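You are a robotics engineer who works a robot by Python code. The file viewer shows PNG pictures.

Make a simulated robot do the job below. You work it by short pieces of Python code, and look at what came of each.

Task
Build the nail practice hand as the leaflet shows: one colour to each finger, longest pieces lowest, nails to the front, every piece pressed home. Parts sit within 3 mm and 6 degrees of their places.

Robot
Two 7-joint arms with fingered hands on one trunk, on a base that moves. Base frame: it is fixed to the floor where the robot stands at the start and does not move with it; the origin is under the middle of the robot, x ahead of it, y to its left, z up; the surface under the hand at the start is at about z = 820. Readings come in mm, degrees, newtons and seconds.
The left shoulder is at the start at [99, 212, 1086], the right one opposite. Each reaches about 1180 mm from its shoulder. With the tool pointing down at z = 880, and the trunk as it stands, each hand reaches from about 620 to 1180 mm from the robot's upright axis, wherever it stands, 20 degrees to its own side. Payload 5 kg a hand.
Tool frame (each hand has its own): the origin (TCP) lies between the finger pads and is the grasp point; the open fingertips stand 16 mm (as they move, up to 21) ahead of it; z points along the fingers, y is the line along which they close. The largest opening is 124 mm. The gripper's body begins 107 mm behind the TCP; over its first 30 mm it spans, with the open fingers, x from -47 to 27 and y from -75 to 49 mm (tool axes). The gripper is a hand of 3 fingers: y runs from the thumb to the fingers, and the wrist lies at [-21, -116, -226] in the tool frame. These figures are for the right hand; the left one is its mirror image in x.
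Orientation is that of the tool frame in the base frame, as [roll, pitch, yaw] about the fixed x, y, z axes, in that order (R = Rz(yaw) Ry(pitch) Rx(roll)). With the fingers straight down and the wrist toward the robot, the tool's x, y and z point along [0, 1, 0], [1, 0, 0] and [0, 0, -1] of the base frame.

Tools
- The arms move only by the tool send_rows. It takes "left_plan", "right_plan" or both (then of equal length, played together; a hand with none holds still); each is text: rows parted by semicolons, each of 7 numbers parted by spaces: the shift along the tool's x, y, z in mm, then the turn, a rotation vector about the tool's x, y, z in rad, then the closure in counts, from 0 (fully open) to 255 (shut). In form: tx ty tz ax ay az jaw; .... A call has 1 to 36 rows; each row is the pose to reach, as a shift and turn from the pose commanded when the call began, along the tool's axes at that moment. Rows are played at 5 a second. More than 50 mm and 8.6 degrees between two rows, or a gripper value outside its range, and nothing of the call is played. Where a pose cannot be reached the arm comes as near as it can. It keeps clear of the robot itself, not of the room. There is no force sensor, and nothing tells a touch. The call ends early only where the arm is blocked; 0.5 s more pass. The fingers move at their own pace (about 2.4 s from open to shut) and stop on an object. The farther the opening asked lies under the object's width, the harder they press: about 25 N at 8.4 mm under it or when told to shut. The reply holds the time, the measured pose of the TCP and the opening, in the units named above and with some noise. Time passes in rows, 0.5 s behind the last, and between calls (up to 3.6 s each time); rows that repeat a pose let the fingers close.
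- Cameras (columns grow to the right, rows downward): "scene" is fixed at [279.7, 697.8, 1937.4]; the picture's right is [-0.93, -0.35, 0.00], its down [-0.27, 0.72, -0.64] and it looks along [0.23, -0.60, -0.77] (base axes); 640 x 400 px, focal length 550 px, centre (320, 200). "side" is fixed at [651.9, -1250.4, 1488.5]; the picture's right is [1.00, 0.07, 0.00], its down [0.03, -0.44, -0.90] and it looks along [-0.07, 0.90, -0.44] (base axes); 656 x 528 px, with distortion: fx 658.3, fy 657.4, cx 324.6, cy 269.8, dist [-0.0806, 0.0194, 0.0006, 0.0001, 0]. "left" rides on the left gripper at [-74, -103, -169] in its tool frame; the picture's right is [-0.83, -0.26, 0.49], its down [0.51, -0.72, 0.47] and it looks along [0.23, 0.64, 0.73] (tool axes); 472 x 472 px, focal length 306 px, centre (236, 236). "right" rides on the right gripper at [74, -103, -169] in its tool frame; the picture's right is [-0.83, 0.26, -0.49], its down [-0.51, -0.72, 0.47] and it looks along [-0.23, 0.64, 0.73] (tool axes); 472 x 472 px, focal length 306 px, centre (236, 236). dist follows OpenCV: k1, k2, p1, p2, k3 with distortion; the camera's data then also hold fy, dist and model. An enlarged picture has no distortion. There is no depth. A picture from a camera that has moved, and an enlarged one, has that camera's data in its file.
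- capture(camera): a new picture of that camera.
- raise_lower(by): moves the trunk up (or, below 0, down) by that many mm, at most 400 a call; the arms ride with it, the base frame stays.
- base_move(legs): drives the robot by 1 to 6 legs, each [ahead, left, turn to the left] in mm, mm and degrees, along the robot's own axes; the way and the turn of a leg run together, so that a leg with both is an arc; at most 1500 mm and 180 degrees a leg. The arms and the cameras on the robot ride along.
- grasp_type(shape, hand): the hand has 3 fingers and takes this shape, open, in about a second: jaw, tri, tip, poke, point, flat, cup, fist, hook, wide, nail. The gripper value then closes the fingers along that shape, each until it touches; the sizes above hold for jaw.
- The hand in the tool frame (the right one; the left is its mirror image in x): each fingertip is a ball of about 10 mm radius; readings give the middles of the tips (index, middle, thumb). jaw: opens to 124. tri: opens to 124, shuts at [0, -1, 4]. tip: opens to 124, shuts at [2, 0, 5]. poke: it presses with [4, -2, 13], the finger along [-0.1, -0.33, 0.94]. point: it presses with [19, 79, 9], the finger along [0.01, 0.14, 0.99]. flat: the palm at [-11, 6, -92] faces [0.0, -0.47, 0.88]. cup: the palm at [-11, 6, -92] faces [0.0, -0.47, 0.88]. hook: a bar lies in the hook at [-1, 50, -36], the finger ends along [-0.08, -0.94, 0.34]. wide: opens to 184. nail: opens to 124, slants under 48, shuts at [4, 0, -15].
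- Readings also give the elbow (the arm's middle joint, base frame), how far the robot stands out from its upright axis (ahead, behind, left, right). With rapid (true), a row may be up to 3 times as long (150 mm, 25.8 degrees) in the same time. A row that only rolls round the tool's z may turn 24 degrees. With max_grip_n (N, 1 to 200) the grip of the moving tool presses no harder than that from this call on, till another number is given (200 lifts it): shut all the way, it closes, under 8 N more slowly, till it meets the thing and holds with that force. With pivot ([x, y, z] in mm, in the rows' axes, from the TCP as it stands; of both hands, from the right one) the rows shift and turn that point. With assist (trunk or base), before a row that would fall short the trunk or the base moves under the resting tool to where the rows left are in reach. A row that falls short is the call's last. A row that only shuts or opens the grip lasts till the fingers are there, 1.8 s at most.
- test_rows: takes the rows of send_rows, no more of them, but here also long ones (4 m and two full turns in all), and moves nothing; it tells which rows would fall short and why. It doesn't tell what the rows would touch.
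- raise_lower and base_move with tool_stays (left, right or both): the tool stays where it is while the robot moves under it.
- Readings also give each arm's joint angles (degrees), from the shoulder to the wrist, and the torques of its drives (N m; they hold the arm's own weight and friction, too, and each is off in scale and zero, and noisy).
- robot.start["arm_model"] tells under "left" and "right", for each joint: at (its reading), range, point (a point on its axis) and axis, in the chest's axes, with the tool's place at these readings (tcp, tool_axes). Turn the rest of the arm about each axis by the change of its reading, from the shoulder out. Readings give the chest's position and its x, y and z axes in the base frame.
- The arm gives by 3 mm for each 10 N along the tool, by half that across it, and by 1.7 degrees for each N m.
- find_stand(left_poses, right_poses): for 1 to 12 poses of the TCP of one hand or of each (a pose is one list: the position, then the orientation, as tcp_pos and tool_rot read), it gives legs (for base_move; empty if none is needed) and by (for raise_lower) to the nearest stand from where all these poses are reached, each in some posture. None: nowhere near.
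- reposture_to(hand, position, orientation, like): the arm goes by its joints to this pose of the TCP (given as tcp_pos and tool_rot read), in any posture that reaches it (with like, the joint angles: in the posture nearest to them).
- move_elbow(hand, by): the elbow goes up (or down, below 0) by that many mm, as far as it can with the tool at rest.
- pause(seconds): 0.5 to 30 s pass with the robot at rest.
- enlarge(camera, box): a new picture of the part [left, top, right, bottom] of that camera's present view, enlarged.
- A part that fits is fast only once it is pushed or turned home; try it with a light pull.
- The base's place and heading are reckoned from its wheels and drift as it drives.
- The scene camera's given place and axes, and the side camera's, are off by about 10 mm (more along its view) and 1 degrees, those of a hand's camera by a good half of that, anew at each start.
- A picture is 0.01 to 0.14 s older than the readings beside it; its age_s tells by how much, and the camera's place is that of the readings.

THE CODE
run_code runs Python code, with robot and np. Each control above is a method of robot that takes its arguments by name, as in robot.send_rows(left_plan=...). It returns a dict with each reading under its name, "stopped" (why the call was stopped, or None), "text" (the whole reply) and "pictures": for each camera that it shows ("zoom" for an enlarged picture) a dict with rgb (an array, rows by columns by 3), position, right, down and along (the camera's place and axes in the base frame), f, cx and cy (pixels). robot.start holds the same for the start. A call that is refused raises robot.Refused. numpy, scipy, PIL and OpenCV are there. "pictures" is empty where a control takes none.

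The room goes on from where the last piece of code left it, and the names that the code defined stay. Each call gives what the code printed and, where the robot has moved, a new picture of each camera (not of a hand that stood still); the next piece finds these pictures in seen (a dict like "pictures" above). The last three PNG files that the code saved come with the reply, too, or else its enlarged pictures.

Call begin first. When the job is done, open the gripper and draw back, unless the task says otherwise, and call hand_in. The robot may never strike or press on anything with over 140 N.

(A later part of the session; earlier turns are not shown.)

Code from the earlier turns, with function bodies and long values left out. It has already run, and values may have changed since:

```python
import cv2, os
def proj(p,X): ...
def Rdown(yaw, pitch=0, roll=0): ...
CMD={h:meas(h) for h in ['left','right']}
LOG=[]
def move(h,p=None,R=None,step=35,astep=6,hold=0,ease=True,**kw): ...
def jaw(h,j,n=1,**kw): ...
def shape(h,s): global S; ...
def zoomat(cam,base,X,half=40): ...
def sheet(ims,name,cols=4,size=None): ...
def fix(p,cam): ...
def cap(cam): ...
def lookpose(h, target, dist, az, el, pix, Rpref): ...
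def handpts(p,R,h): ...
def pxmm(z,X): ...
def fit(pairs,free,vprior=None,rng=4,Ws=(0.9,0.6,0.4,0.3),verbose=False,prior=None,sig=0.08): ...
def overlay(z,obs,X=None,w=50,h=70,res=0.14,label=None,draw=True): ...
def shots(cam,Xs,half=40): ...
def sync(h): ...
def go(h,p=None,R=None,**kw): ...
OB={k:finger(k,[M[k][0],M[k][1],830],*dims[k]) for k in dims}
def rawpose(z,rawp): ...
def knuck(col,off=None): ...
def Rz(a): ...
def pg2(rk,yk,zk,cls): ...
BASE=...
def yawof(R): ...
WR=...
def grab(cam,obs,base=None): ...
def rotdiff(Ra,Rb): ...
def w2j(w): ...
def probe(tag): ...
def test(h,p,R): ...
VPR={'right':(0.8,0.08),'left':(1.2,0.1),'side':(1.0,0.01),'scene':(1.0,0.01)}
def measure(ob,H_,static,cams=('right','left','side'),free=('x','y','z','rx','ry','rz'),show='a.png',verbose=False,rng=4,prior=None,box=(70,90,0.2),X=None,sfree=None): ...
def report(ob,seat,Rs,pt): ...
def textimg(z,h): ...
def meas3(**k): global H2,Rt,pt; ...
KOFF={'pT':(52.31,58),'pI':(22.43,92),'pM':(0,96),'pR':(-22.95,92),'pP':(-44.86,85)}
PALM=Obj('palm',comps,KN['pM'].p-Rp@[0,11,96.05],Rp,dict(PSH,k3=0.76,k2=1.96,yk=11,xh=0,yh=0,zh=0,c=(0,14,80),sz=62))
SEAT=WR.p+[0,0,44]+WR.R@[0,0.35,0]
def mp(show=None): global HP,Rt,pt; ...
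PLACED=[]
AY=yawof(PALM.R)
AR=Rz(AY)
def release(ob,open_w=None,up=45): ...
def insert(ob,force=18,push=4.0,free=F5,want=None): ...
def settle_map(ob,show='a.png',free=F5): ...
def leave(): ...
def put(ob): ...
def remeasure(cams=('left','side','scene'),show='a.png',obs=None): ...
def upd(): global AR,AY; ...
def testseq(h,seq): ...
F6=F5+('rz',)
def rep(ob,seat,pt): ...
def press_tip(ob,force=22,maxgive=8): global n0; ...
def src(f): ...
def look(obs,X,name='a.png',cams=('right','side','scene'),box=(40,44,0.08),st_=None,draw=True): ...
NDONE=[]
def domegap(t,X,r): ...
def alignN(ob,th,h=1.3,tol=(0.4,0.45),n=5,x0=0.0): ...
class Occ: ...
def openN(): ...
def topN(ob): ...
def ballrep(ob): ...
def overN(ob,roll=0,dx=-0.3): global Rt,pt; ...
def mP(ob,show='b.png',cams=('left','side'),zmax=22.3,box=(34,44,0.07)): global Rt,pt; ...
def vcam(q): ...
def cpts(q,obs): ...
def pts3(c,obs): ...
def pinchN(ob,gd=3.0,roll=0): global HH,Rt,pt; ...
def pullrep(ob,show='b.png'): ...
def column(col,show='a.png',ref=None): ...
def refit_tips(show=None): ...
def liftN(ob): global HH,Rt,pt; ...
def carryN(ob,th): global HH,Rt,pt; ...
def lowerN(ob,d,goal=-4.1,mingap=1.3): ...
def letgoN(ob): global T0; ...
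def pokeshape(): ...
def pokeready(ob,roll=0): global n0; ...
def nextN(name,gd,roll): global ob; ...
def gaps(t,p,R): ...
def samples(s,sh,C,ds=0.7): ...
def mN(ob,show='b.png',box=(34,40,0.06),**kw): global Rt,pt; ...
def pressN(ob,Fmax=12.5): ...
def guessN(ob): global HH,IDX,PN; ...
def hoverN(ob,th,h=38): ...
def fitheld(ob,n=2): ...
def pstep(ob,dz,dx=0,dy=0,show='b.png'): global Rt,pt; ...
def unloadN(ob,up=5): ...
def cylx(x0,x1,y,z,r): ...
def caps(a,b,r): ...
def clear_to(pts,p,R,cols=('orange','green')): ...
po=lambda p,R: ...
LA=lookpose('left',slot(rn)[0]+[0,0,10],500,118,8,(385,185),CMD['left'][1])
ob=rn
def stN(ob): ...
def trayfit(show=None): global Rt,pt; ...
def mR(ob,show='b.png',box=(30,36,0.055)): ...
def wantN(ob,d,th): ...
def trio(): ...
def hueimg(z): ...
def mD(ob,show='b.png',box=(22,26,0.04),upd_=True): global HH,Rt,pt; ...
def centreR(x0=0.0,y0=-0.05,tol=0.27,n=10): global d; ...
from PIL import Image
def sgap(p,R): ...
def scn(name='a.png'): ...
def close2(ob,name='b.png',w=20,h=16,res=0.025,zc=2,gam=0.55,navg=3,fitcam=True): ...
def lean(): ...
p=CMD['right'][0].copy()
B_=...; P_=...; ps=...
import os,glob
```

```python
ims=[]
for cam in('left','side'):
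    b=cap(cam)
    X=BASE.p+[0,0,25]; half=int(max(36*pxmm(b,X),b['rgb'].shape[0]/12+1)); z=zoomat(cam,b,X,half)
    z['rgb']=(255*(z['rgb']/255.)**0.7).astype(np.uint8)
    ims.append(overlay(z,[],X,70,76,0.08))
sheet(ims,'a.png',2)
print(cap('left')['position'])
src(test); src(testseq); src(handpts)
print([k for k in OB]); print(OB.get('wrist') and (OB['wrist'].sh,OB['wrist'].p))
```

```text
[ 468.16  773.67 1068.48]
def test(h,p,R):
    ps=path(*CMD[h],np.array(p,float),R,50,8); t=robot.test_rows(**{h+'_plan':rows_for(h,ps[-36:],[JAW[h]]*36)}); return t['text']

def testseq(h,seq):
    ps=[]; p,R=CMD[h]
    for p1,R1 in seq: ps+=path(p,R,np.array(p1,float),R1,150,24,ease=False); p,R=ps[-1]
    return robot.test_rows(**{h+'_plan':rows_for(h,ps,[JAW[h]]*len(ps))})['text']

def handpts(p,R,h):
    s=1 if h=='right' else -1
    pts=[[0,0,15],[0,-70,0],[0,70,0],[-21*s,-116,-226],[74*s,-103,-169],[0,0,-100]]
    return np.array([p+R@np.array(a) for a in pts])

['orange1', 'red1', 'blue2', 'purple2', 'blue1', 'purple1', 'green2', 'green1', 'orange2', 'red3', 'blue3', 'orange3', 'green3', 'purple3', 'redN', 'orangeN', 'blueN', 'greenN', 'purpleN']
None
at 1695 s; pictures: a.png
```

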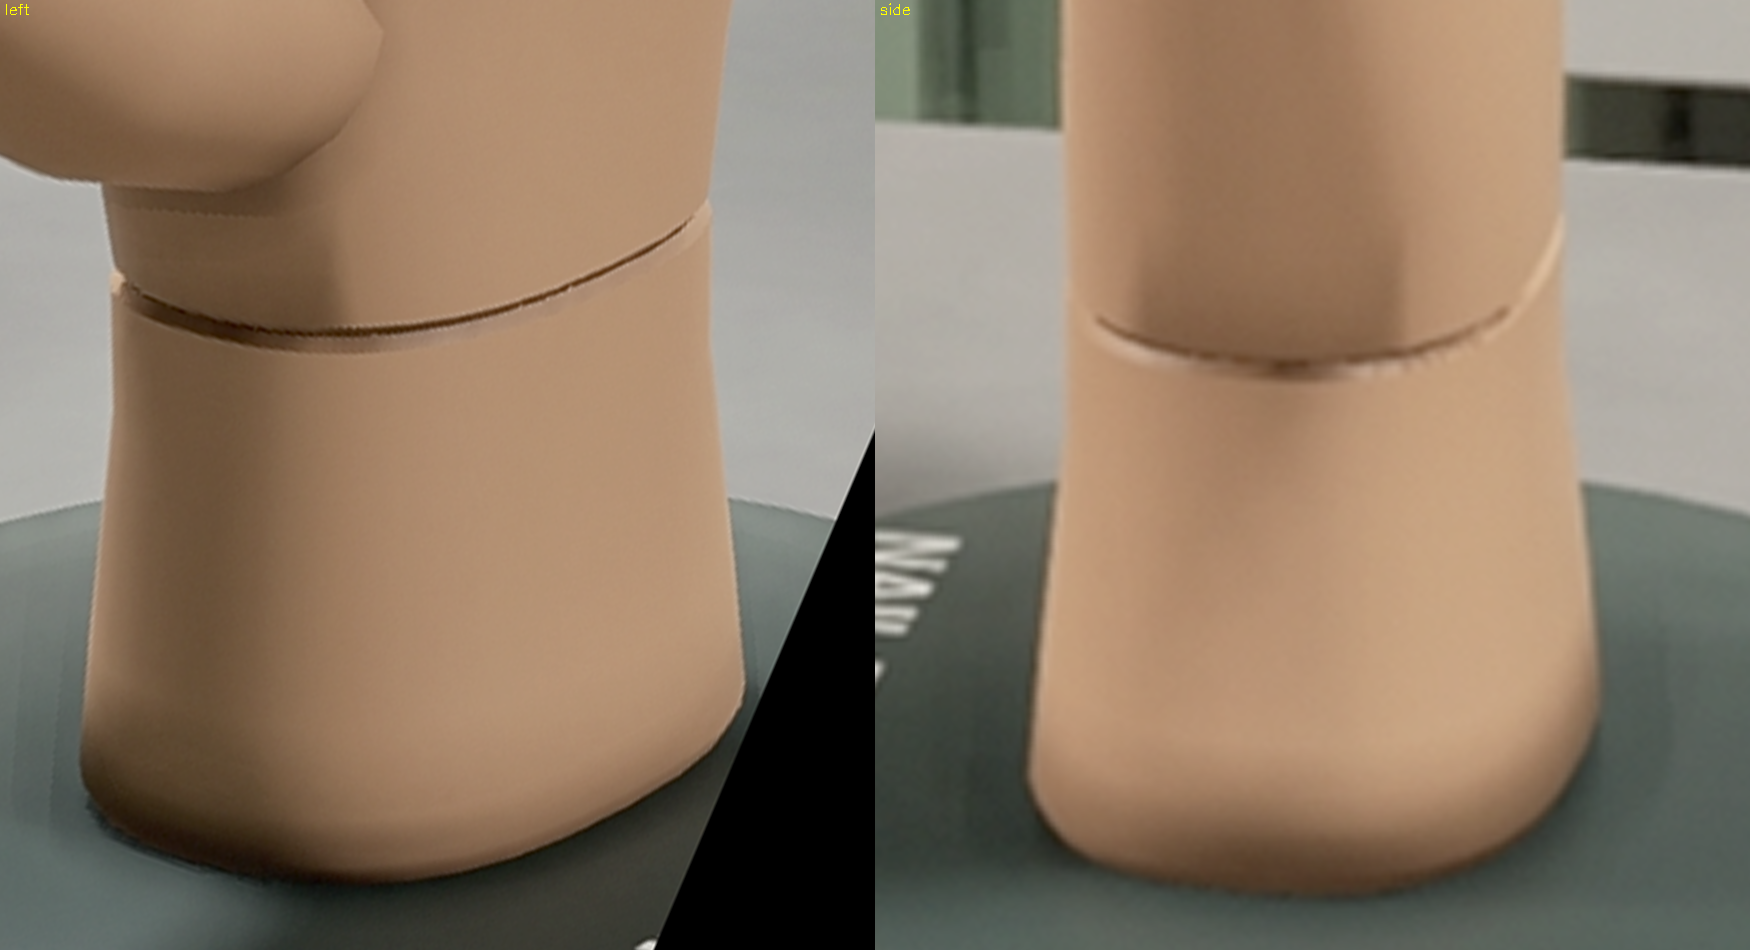

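```python
X=BASE.p+[0,0,110]
cands=[]
for pix in((120,236),(140,140),(236,100),(110,330)):
    for el in(22,32):
        p,R=lookpose('right',X,360,180+AY,el,pix,Rdown(0))
        hp=handpts(p,R,'right'); dm=np.hypot(*(hp[:,:2]-BASE.p[:2]).T).min()
        tx=testseq('right',[(p,R)])
        print(pix,el,p,R[:,2],'min z %.0f'%hp[:,2].min(),'dist %.0f'%dm,tx[:160].replace('\n',' '))
        cands.append((p,R))
```

```text
(120, 236) 22 [ 529.78  208.26 1015.02] [ 0.57 -0.25 -0.78] min z 972 dist 130 every row is in reach right fingertips at the last pose, as now bent (base frame): [[534.0, 212.0, 1012.0], [492.0, 210.0, 1058.0], [500.0, 230.0, 1050.0]]
(120, 236) 32 [ 544.64  205.38 1040.77] [ 0.43 -0.23 -0.87] min z 1008 dist 115 every row is in reach right fingertips at the last pose, as now bent (base frame): [[549.0, 210.0, 1037.0], [515.0, 206.0, 1090.0], [521.0, 226.0, 1081.0]]
(140, 140) 22 [486.7  194.93 967.12] [ 0.32 -0.25 -0.92] min z 941 dist 173 every row is in reach right fingertips at the last pose, as now bent (base frame): [[491.0, 199.0, 963.0], [462.0, 198.0, 1019.0], [470.0, 217.0, 1010.0]]
(140, 140) 32 [ 494.61  191.89 1001.96] [ 0.15 -0.23 -0.96] min z 987 dist 165 every row is in reach right fingertips at the last pose, as now bent (base frame): [[498.0, 196.0, 998.0], [479.0, 194.0, 1057.0], [485.0, 214.0, 1047.0]]
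(236, 100) 22 [470.43 227.75 922.28] [ 0.1  -0.1  -0.99] min z 907 dist 164 every row is in reach right fingertips at the last pose, as now bent (base frame): [[473.0, 232.0, 918.0], [459.0, 221.0, 978.0], [462.0, 242.0, 971.0]]
(236, 100) 32 [469.95 226.3  959.97] [-0.07 -0.08 -0.99] min z 945 dist 164 every row is in reach right fingertips at the last pose, as now bent (base frame): [[472.0, 231.0, 956.0], [469.0, 219.0, 1017.0], [470.0, 240.0, 1009.0]]
(110, 330) 22 [ 559.77  236.88 1062.62] [ 0.77 -0.17 -0.62] min z 1009 dist 94 every row is in reach right fingertips at the last pose, as now bent (base frame): [[564.0, 241.0, 1060.0], [514.0, 234.0, 1096.0], [520.0, 254.0, 1088.0]]
(110, 330) 32 [ 581.55  232.5  1082.22] [ 0.65 -0.15 -0.74] min z 1036 dist 70 every row is in reach right fingertips at the last pose, as now bent (base frame): [[586.0, 237.0, 1079.0], [542.0, 228.0, 1123.0], [546.0, 249.0, 1115.0]]
at 1695 s; pictures: scene, side
```

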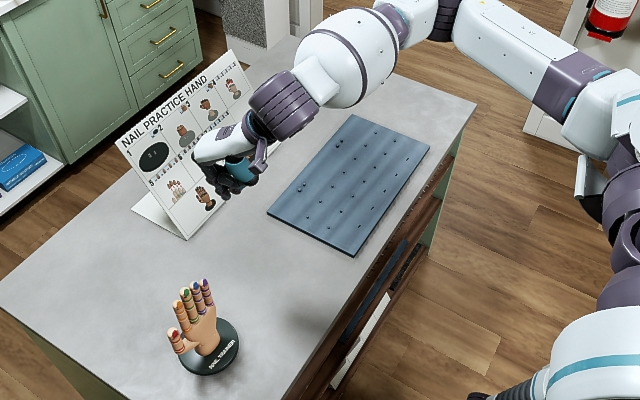

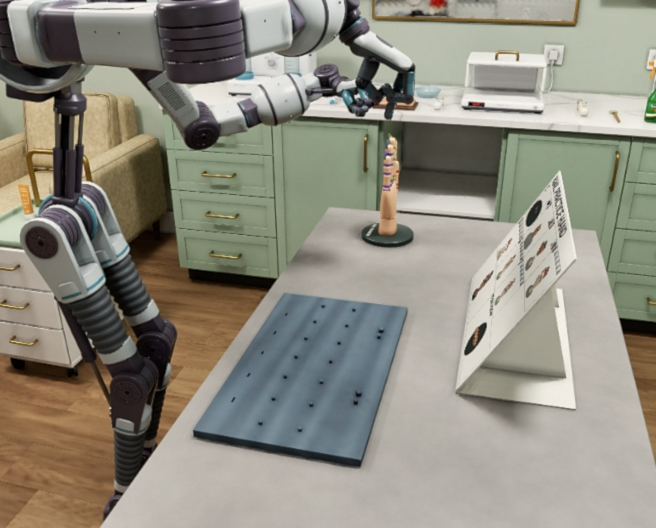

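```python
p,R=lookpose('right',X,370,180+AY,28,(140,150),Rdown(0))
print(p,testseq('right',[([540,140,1130],Rdown(0)),(p,R)])[:100])
go('right',[540,140,1130],Rdown(0),step=30); go('right',p,R,step=25,hold=3)
ps=grab('right',[PALM,BASE]+PLACED); fit(ps,{},{ps[0][0]['view']:(2,0.2)},rng=3)
b=cap('right'); z=zoomat('right',b,BASE.p+[0,10,115],130); rawpose(z,ps[0][0])
z2=zoomat('right',b,BASE.p+[0,0,15],56); rawpose(z2,ps[0][0])
z3=zoomat('right',b,BASE.p+[0,10,190],80); rawpose(z3,ps[0][0])
sheet([overlay(z3,[],BASE.p+[0,10,190],150,150,0.17),overlay(z2,[BASE],BASE.p+[0,0,15],150,150,0.17)],'a.png',2)
sheet([overlay(z,[],BASE.p+[0,10,115],200,300,0.3)],'b.png')
```

```text
[487.5  196.66 995.98] every row is in reach
right fingertips at the last pose, as now bent (base frame): [[491.0, 200.0, 9
at 1699 s; pictures: scene, right, side, a.png, b.png
```

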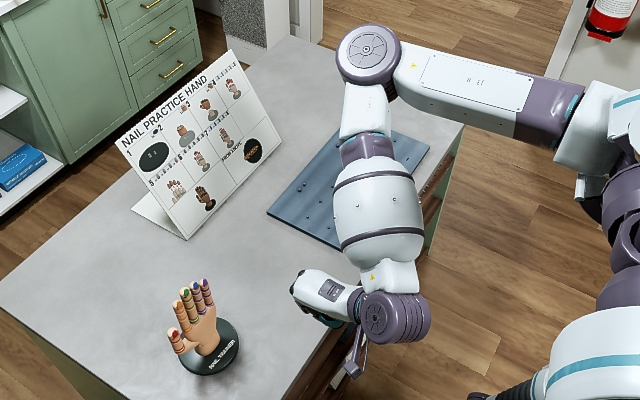

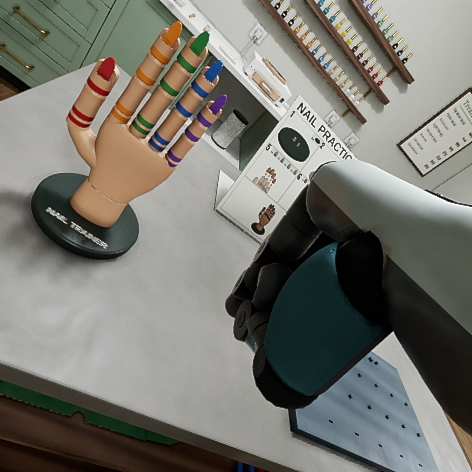

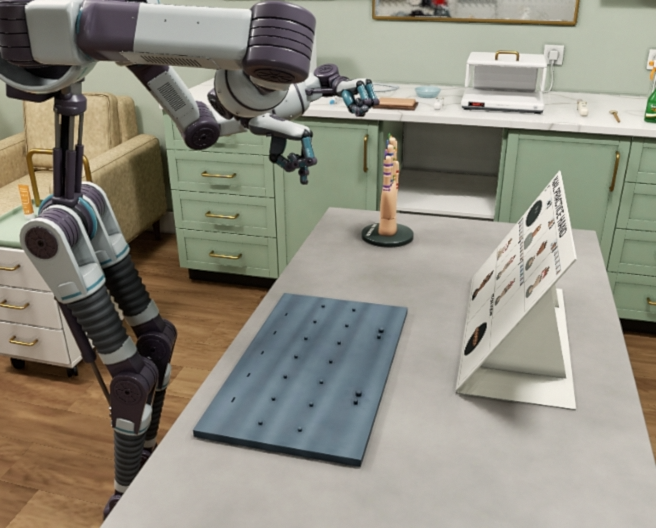

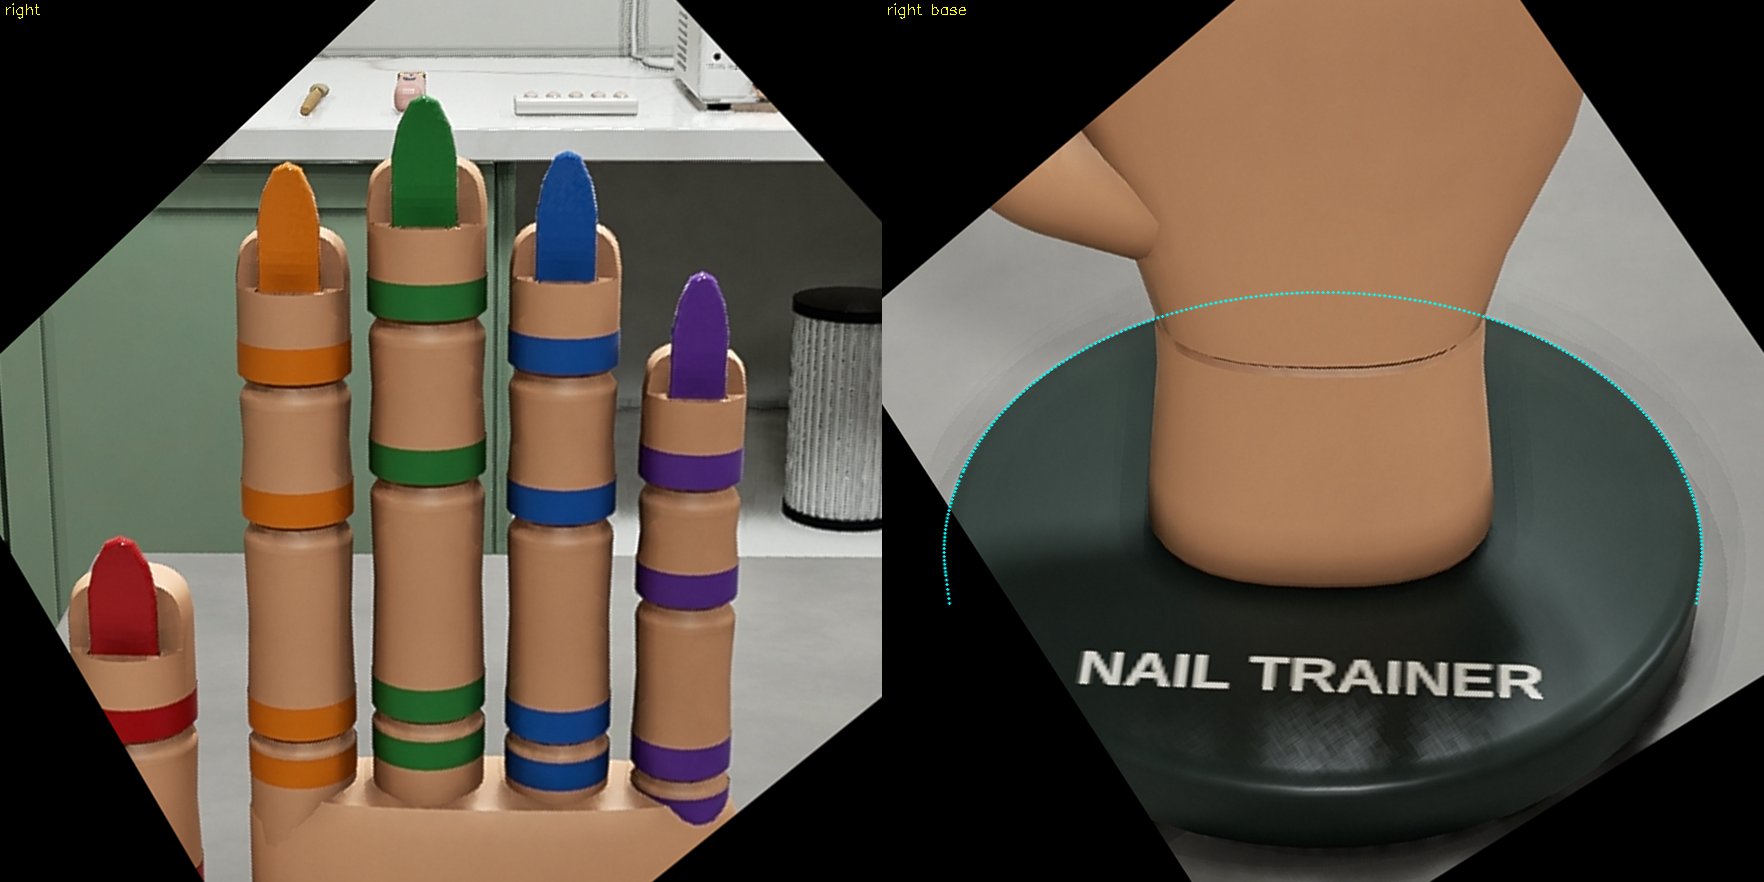

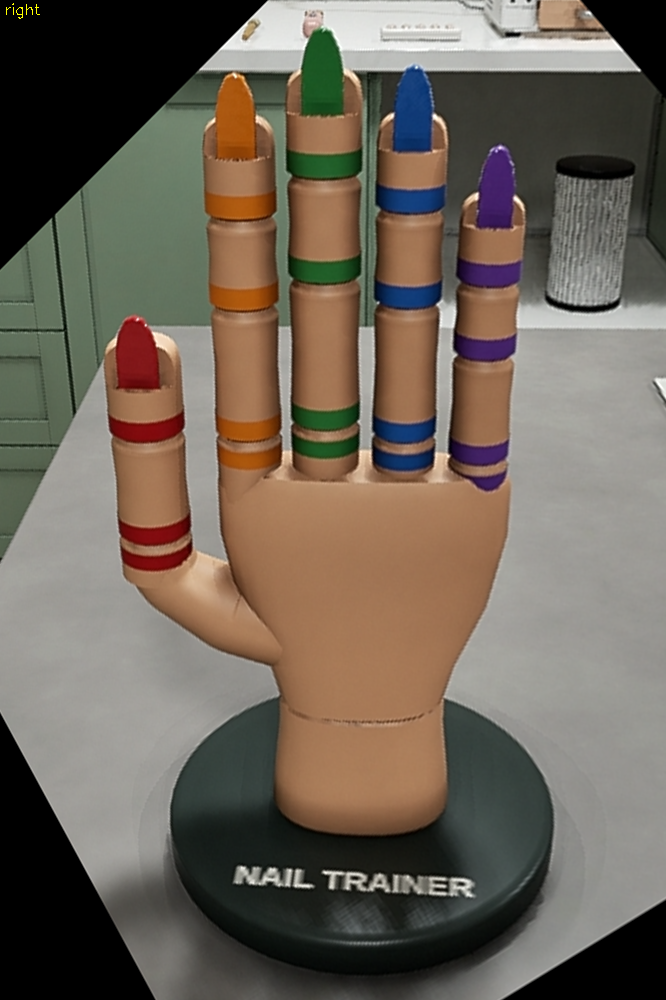

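```python
def rect(b,c,yaw,res=0.25,half=75,ref=None):
    g=np.arange(-half,half,res); U,V=np.meshgrid(g,g)   # right = -y, down = -x
    P=c+(Rz(yaw)@np.stack([-V.ravel(),-U.ravel(),0*U.ravel()])).T
    uv=np.array(proj(b,P)); uv=uv.T if uv.shape[0]==2 else uv
    return cv2.remap(b['rgb'],uv[:,0].reshape(U.shape).astype(np.float32),uv[:,1].reshape(U.shape).astype(np.float32),cv2.INTER_CUBIC)
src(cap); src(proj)
for k in ['pA', 'zA', 'pB', 'zB', 'zd', 'sc', 'pC', 'z1', 'zz', 'raw', 'new', 'zl', 'sd', 'cal', 'sd2', 'sc2']:
    v=globals()[k]
    try: print(k,v.get('cam'),v['rgb'].shape,np.round(v['position']),round(float(v['f'])),np.round(proj(v,BASE.p)))
    except Exception as e: print(k,e)
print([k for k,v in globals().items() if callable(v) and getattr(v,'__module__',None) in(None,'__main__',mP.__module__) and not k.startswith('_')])
```

```text
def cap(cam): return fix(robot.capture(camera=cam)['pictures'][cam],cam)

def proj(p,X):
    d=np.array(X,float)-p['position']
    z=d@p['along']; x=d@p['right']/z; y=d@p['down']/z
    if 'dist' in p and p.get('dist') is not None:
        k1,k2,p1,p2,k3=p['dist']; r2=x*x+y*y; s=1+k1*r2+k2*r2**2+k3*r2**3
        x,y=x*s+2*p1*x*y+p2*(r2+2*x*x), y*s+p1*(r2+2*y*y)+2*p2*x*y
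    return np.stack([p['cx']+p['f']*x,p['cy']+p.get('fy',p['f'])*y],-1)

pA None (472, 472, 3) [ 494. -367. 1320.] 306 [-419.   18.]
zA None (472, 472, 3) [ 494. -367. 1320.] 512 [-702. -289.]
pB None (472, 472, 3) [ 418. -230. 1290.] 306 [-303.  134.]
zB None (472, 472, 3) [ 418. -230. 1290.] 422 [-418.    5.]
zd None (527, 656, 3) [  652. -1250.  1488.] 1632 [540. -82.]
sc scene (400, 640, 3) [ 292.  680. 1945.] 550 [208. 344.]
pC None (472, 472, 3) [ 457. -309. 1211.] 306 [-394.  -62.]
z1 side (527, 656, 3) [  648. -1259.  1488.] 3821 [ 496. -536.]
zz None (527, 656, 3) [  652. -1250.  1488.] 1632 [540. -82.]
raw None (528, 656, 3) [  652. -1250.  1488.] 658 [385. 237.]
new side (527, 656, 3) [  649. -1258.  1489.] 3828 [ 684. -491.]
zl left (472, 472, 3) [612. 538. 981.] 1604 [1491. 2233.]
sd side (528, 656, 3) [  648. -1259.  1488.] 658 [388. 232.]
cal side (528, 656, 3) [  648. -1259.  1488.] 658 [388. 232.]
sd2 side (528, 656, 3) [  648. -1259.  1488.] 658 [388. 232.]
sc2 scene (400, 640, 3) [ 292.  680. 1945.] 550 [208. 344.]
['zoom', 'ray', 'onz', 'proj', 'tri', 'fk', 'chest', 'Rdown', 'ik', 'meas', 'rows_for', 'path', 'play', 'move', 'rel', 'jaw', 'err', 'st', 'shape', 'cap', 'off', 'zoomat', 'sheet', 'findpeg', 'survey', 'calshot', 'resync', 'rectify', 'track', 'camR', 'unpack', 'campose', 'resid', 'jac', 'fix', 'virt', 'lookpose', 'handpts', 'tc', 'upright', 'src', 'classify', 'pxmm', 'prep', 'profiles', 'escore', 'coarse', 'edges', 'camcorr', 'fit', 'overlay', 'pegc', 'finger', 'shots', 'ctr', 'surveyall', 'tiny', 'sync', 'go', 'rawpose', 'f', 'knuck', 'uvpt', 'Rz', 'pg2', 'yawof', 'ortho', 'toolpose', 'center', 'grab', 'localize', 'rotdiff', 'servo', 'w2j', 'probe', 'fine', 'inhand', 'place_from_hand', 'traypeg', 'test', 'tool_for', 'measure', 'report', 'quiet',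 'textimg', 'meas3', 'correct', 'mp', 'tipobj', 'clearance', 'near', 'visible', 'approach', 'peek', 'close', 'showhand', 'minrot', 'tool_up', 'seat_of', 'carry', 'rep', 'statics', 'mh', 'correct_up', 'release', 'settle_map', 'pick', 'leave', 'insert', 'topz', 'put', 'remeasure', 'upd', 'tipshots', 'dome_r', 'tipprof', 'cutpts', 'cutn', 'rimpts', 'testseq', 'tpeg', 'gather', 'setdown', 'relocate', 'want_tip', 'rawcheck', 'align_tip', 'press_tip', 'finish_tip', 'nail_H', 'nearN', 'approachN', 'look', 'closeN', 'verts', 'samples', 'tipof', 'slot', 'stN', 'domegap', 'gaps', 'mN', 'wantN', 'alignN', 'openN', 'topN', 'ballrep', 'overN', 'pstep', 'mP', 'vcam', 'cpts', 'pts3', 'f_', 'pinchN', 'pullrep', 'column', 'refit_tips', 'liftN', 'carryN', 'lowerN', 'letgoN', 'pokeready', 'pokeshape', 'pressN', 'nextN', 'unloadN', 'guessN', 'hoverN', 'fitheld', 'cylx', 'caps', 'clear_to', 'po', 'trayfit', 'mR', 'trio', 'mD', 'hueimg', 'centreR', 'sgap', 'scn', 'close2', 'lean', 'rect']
at 1699 s; pictures: none, as the robot has not moved
```

```python
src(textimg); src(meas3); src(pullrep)
ims=[]; c=BASE.p.copy()
for cam in('scene','side'):
    b0=fix(dict(robot.start['pictures'][cam]),cam); b1=cap(cam)
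    ims+= [rect(b0,c,-14.17,0.35),rect(b1,c,-14.17,0.35)]
ps=grab('right',[PALM,BASE]+PLACED); fit(ps,{},{ps[0][0]['view']:(2,0.2)},rng=3)
b=cap('right'); z2=zoomat('right',b,BASE.p+[0,0,5],66); rawpose(z2,ps[0][0])
r=rect(z2,c,-14.17,0.175)
for x_ in range(0,r.shape[1],57): cv2.line(r,(x_+29,0),(x_+29,r.shape[0]),(0,255,255),1)
for y_ in (640,700): cv2.line(r,(0,y_),(r.shape[1],y_),(0,255,255),1)
top=np.vstack([np.hstack(ims[:2]),np.hstack(ims[2:])])
Image.fromarray(np.hstack([top,cv2.resize(r,(top.shape[0],)*2)])).save('a.png')
```

```text
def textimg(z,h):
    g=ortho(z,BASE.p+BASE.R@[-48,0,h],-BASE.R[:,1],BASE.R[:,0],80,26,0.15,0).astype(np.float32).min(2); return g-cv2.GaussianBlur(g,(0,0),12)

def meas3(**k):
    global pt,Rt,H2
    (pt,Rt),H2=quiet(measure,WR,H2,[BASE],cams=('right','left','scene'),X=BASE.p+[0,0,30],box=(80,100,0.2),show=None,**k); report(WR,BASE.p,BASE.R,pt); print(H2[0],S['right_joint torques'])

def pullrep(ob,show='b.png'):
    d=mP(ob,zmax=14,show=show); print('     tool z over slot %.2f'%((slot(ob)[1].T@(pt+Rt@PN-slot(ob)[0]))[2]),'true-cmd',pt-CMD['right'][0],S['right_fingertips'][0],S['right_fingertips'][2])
at 1699 s; pictures: a.png
```

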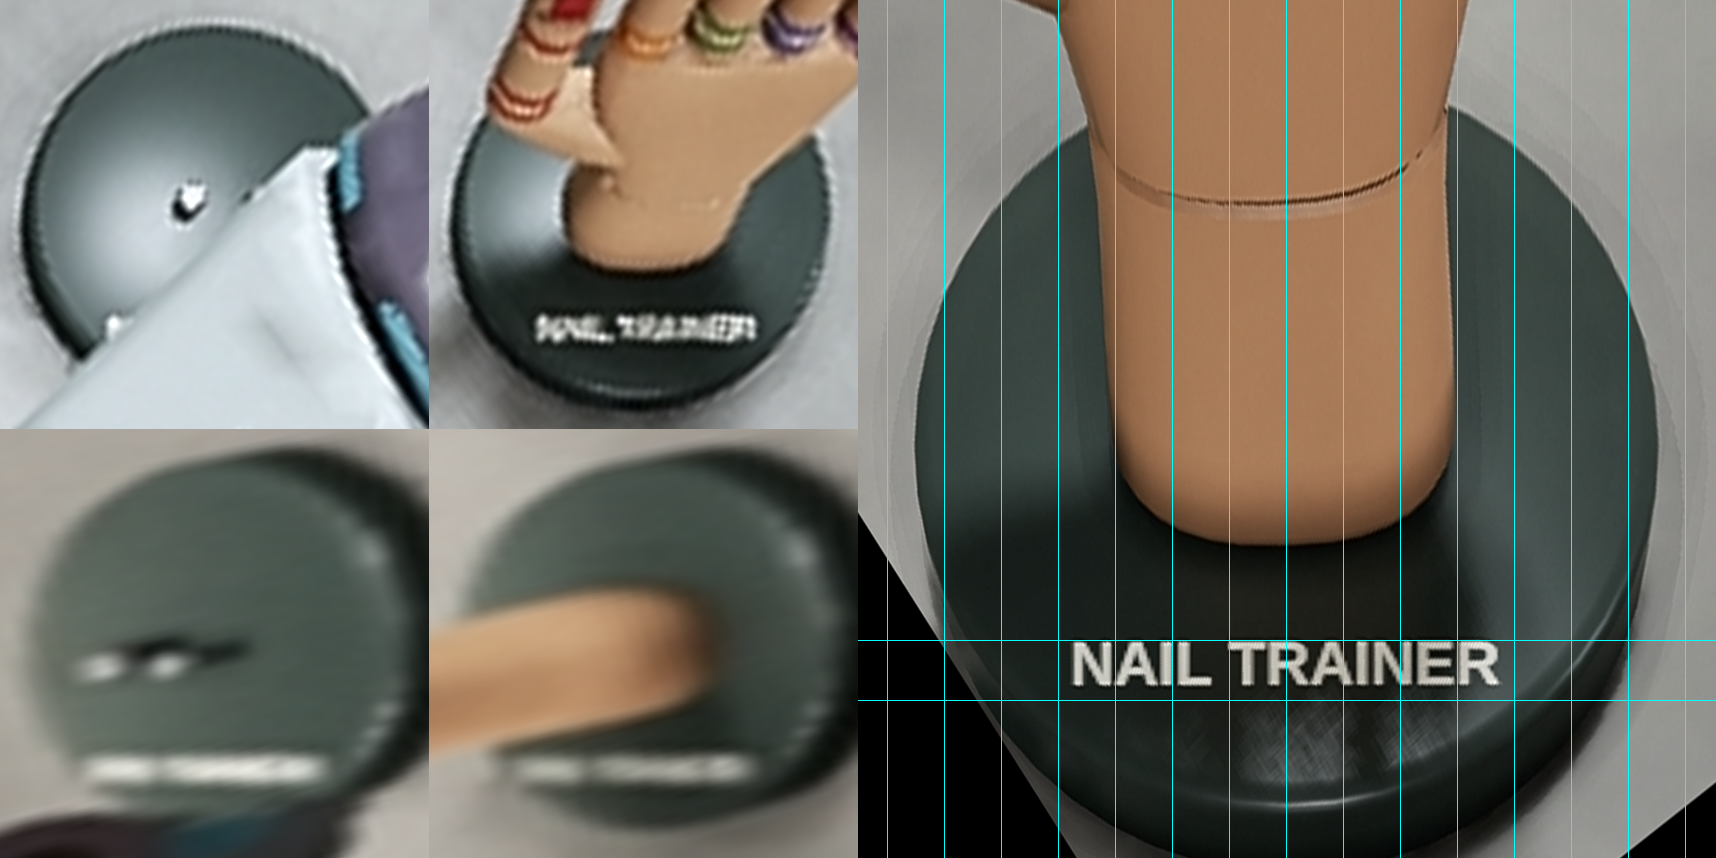

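```python
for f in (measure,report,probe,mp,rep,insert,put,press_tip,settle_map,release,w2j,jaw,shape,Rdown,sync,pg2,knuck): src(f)
print(WR.sh, WR.p, yawof(WR.R), [type(c).__name__ for c in WR.comps])
print(len(LOG))
```

```text
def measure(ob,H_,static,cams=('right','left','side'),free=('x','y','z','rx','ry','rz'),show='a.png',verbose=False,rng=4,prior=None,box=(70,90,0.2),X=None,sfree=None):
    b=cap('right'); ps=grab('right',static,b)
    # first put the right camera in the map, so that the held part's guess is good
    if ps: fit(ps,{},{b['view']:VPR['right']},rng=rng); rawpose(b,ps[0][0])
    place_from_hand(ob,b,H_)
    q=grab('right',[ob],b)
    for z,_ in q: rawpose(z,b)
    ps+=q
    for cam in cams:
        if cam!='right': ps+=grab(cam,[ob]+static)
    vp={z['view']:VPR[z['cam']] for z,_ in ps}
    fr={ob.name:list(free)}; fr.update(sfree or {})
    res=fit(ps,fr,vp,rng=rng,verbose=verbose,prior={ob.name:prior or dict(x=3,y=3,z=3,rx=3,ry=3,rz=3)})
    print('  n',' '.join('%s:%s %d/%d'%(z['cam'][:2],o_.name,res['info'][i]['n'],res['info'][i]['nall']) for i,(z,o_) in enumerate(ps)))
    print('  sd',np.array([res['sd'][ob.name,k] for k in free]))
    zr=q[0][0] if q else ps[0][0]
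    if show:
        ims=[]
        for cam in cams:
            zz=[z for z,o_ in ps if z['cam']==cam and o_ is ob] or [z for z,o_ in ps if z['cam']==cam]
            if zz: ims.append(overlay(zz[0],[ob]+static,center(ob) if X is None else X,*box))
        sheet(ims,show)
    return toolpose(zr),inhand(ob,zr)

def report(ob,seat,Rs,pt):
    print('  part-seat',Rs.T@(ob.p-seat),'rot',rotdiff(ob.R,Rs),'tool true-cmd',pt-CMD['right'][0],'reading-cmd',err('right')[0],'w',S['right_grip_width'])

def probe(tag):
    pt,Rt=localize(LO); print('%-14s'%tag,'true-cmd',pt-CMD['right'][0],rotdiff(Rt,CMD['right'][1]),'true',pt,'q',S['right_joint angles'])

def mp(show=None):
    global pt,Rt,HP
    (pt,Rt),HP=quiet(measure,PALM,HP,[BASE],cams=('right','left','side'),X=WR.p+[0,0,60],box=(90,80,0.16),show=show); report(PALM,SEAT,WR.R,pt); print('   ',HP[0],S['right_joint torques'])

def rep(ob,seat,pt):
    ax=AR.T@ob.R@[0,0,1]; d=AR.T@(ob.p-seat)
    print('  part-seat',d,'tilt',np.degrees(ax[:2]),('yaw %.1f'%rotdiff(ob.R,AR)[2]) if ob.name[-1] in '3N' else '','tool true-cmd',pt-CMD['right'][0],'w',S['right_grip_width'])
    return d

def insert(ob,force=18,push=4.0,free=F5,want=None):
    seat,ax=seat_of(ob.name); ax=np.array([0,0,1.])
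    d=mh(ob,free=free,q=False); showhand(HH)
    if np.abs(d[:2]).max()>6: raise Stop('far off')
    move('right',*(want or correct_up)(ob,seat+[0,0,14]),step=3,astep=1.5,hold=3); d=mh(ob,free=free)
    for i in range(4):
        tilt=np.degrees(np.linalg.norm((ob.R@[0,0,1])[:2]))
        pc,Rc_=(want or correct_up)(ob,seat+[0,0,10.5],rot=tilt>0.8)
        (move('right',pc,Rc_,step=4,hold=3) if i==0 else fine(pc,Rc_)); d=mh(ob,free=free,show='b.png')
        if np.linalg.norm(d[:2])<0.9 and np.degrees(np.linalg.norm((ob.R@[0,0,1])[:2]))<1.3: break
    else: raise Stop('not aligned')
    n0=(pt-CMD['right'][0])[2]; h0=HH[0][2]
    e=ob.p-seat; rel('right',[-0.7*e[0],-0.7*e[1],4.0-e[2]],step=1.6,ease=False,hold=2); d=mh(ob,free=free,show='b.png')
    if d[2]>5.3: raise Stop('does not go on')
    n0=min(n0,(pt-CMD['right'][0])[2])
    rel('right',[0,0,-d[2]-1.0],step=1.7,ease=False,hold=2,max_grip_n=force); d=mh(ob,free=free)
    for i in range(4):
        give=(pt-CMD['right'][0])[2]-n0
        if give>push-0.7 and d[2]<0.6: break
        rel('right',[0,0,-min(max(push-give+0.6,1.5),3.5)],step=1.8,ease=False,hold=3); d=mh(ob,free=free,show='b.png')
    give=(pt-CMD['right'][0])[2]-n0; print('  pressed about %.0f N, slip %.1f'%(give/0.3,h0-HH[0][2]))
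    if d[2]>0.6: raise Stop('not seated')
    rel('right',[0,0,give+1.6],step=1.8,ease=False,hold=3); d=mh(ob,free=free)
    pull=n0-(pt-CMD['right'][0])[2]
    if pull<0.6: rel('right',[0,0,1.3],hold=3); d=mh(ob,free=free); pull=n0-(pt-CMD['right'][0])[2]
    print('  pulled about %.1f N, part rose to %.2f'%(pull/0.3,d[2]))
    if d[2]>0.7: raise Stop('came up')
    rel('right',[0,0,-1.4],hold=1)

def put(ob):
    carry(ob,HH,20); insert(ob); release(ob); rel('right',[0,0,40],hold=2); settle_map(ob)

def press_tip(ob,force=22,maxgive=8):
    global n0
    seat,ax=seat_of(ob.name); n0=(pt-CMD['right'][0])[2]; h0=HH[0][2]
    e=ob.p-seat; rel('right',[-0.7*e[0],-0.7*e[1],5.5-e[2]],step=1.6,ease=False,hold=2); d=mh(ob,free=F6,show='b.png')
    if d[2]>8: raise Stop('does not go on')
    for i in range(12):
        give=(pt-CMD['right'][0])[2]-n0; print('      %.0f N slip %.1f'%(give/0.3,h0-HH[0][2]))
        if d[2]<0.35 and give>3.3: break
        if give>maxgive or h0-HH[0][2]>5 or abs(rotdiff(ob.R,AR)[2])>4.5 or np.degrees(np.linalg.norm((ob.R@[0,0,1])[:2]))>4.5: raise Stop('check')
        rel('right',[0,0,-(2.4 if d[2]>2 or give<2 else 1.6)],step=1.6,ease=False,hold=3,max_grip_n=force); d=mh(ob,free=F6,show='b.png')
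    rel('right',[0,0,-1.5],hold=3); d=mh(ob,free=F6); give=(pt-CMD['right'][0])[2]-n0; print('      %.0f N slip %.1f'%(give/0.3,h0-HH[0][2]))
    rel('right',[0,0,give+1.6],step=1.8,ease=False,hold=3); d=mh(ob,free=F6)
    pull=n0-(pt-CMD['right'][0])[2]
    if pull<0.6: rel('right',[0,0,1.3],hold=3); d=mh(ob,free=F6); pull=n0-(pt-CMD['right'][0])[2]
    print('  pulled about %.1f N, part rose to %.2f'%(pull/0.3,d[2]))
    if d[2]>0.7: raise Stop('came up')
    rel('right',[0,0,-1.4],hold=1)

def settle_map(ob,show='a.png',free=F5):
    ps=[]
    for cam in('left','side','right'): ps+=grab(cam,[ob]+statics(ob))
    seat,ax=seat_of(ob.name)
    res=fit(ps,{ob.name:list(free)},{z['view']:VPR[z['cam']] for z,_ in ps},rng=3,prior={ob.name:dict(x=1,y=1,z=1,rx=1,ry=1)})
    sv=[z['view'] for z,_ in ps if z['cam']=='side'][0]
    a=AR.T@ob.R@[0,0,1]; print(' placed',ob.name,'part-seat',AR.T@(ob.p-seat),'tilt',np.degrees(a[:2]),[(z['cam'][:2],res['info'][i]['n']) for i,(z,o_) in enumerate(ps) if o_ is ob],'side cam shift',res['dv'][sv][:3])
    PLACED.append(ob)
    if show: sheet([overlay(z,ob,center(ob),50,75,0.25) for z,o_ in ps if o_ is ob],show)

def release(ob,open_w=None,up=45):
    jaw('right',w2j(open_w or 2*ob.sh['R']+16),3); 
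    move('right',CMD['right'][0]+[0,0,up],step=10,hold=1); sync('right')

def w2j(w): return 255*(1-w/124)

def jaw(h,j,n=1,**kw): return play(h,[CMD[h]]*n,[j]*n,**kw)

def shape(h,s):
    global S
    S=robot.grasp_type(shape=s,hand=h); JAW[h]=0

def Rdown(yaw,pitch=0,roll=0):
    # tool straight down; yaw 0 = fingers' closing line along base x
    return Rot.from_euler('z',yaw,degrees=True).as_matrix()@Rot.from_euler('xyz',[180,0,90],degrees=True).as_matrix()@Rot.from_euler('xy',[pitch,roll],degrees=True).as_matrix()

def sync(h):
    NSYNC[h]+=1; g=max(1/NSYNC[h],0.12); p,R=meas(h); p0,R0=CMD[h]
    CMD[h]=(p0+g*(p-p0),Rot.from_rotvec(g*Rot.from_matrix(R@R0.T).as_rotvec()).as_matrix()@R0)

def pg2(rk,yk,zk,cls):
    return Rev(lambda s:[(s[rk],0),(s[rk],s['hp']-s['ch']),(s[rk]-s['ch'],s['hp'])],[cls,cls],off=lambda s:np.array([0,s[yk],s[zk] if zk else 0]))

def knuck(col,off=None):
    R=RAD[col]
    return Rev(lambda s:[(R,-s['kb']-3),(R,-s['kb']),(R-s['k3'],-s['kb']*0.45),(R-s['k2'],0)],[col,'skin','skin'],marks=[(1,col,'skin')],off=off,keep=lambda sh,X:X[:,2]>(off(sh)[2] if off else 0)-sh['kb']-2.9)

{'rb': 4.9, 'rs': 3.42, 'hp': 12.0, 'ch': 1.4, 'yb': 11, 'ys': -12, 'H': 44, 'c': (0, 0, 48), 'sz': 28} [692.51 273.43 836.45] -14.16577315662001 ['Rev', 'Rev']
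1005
at 1699 s; pictures: none, as the robot has not moved
```

```python
for L in LOG:
    p=np.array(L['right_tcp_pos'])
    if np.hypot(p[0]-692,p[1]-274)<45 and p[2]<985 and L['time_s']<700:
        print(round(L['time_s'],1),p,np.round(L['right_tool_rot']),L['right_grip_width'],L['right_shape'],np.round(L['right_joint torques'],1))
```

```text
212.9 [692.5 272.1 886. ] [180.  -0. 166.] 46.0 tri [49.8 -2.5 22.5  1.2  0.5  1.7  0.3]
214.0 [693.3 272.9 880.5] [180.  -0. 166.] 45.3 tri [48.9 -3.1 22.5  0.6  0.4  1.8  0.2]
215.3 [692.2 272.5 870.5] [180.  -0. 166.] 45.3 tri [49.2 -2.8 22.   1.4  0.4  1.8  0.3]
216.3 [693.8 272.4 868.8] [180.  -0. 166.] 45.3 tri [49.  -3.3 22.   1.4  0.5  1.6  0.3]
216.9 [692.7 272.7 866.1] [180.  -0. 166.] 45.6 tri [49.3 -3.3 21.4  1.1  0.5  1.5  0.2]
217.6 [692.7 272.9 866.1] [180.  -0. 166.] 45.6 tri [46.7 -2.5 19.2  1.   0.4  1.2  0.2]
218.3 [692.7 272.9 865.9] [180.  -0. 166.] 45.6 tri [43.9 -2.6 17.1  0.7  0.3  0.8  0.2]
219.0 [692.7 272.9 865.8] [180.  -0. 166.] 46.1 tri [42.3 -1.7 14.8  0.5  0.2  0.3  0.1]
219.7 [692.7 273.  866.1] [180.  -0. 166.] 45.5 tri [45.5 -2.4 19.5  1.1  0.3  1.5  0.2]
221.9 [692.6 273.  866.1] [180.  -0. 166.] 45.5 tri [45.4 -3.  19.4  0.8  0.4  1.3  0.1]
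223.7 [692.6 273.  866.1] [180.  -0. 166.] 45.5 tri [45.8 -2.7 19.4  0.9  0.3  1.3  0. ]
224.5 [692.6 272.9 866.1] [180.  -0. 166.] 45.4 tri [46.1 -3.1 19.6  1.   0.4  1.2  0.2]
225.4 [692.6 272.9 866.1] [180.  -0. 166.] 45.4 tri [45.7 -3.1 19.1  0.2  0.3  1.2  0.1]
227.3 [692.5 272.9 866.1] [180.  -0. 166.] 45.4 tri [45.9 -2.6 19.2  1.3  0.4  1.2  0.1]
229.6 [692.5 272.9 866.1] [180.  -0. 166.] 45.4 tri [45.3 -2.8 19.3  0.9  0.4  1.4  0.1]
230.5 [692.5 273.  866.1] [180.  -0. 166.] 45.4 tri [45.2 -3.2 19.3  1.   0.4  1.2  0.1]
231.2 [692.5 272.9 866.2] [180.  -0. 166.] 45.7 tri [47.8 -2.9 21.2  0.9  0.5  1.6  0.1]
231.9 [692.6 272.9 866.5] [180.  -0. 166.] 44.9 tri [51.4 -2.3 24.7  1.   0.5  2.3  0.2]
232.4 [692.6 272.9 866.4] [180.  -0. 166.] 44.9 tri [50.2 -3.1 23.2  0.7  0.4  1.9  0.1]
234.2 [692.6 272.9 866.5] [180.  -0. 166.] 68.5 tri [48.6 -3.4 21.8  1.3  0.5  1.6  0.2]
236.0 [692.3 273.6 938.1] [180.  -0. 166.] 68.5 tri [48.4 -2.2 22.3 -0.   0.6  1.6  0.2]
268.1 [692.9 272.8 977.5] [-180.   -2.   76.] 22.1 tri [47.6 -0.3 21.9 -1.2 -1.2  0.1  0.2]
270.0 [695.1 273.1 964.2] [-180.   -1.   76.] 22.1 tri [47.4 -2.  22.   0.1 -1.2  0.2  0.2]
270.6 [693.9 272.6 961.7] [-180.   -1.   76.] 22.1 tri [46.8 -2.2 21.7 -0.2 -1.3  0.3  0.2]
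271.8 [694.6 273.3 955.2] [-180.   -1.   76.] 21.5 tri [47.6 -2.3 21.8 -0.3 -1.2  0.2  0.2]
272.7 [693.6 272.2 950. ] [-180.   -1.   76.] 21.5 tri [47.5 -2.  21.6  0.6 -1.2  0.1  0.2]
273.4 [694.3 273.  948. ] [-180.   -1.   76.] 21.5 tri [46.5 -2.6 21.   0.4 -0.9 -0.   0.1]
274.1 [694.5 272.8 947.9] [-180.   -1.   76.] 21.6 tri [43.9 -0.7 18.4  0.4 -0.4 -0.3  0.1]
274.8 [694.5 273.5 947.5] [-180.   -1.   76.] 21.6 tri [41.5 -1.5 16.8  0.2  0.2 -0.4 -0. ]
275.5 [694.2 273.4 948.8] [-180.   -1.   76.] 21.9 tri [38.7 -0.6 14.9 -0.4  0.5 -0.3 -0.1]
277.1 [694.2 272.5 949.2] [-180.   -1.   76.] 21.7 tri [48.  -2.4 22.5  0.2 -1.3  0.2  0.2]
277.8 [694.1 273.  948.8] [-180.   -1.   76.] 21.7 tri [46.  -2.2 20.8 -0.3 -1.   0.   0.2]
279.7 [694.8 273.  949.2] [-180.   -1.   76.] 50.5 tri [46.4 -2.5 21.1  0.1 -1.   0.2  0.2]
at 1699 s; pictures: none, as the robot has not moved
```

```python
BY=yawof(BASE.R); BRz=Rz(BY); SEAT0=BASE.p+[0,0,44.4]
print(SEAT, SEAT0, PALM.p)
ims=[]
for cam in('side','left'):
    b=cap(cam); Xc=PALM.p+[0,0,45]; half=int(max(62*pxmm(b,Xc),b['rgb'].shape[0]/12+1)); z=zoomat(cam,b,Xc,half)
    ims.append(overlay(z,[PALM],Xc,110,130,0.15))
sheet(ims,'a.png',2)
def Rside(phi,yaw=BY):
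    f=np.radians(phi); zt=np.array([0,np.cos(f),-np.sin(f)]); yt=np.array([1.,0,0]); return Rz(yaw)@np.c_[np.cross(yt,zt),yt,zt]
G=SEAT0+[0,0,45]
for phi in(15,25,35):
    R=Rside(phi); pre=G-BRz@[0,130,0]+[0,0,20]
    print(phi,handpts(G,R,'right').round().tolist()); print(testseq('right',[([560,120,1050],Rdown(0)),(pre+[0,0,40],R),(pre,R),(G,R),(G-[0,0,15],R)])[:300])
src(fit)
```

```text
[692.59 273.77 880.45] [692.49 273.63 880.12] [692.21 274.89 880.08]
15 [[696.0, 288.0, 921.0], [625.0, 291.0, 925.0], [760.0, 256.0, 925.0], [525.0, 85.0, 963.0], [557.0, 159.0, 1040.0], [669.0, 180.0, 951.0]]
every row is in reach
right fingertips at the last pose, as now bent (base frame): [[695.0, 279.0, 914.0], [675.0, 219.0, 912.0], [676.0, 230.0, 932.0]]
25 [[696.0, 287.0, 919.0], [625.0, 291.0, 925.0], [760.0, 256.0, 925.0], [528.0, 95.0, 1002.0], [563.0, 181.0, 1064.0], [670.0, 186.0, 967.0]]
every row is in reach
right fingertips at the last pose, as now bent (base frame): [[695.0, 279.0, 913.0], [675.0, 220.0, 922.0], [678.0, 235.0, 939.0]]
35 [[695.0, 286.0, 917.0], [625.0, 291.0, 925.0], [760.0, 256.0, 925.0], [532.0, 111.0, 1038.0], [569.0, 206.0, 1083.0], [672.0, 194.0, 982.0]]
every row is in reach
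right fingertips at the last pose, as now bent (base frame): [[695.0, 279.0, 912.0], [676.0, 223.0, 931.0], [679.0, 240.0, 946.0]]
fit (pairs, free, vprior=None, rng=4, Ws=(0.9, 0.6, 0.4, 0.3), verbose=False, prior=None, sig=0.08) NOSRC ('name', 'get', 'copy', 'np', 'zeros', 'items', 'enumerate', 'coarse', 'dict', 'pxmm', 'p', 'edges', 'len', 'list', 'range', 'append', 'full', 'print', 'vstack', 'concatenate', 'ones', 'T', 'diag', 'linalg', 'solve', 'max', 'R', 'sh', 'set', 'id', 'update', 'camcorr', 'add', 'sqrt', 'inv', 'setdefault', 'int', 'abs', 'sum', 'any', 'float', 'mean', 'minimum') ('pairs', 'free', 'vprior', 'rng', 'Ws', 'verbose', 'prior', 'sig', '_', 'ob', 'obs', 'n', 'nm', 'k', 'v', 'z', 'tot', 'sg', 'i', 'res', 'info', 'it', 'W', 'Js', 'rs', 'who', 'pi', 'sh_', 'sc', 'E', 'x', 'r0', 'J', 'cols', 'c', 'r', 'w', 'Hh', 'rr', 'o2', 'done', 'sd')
at 1699 s; pictures: scene, side, a.png
```

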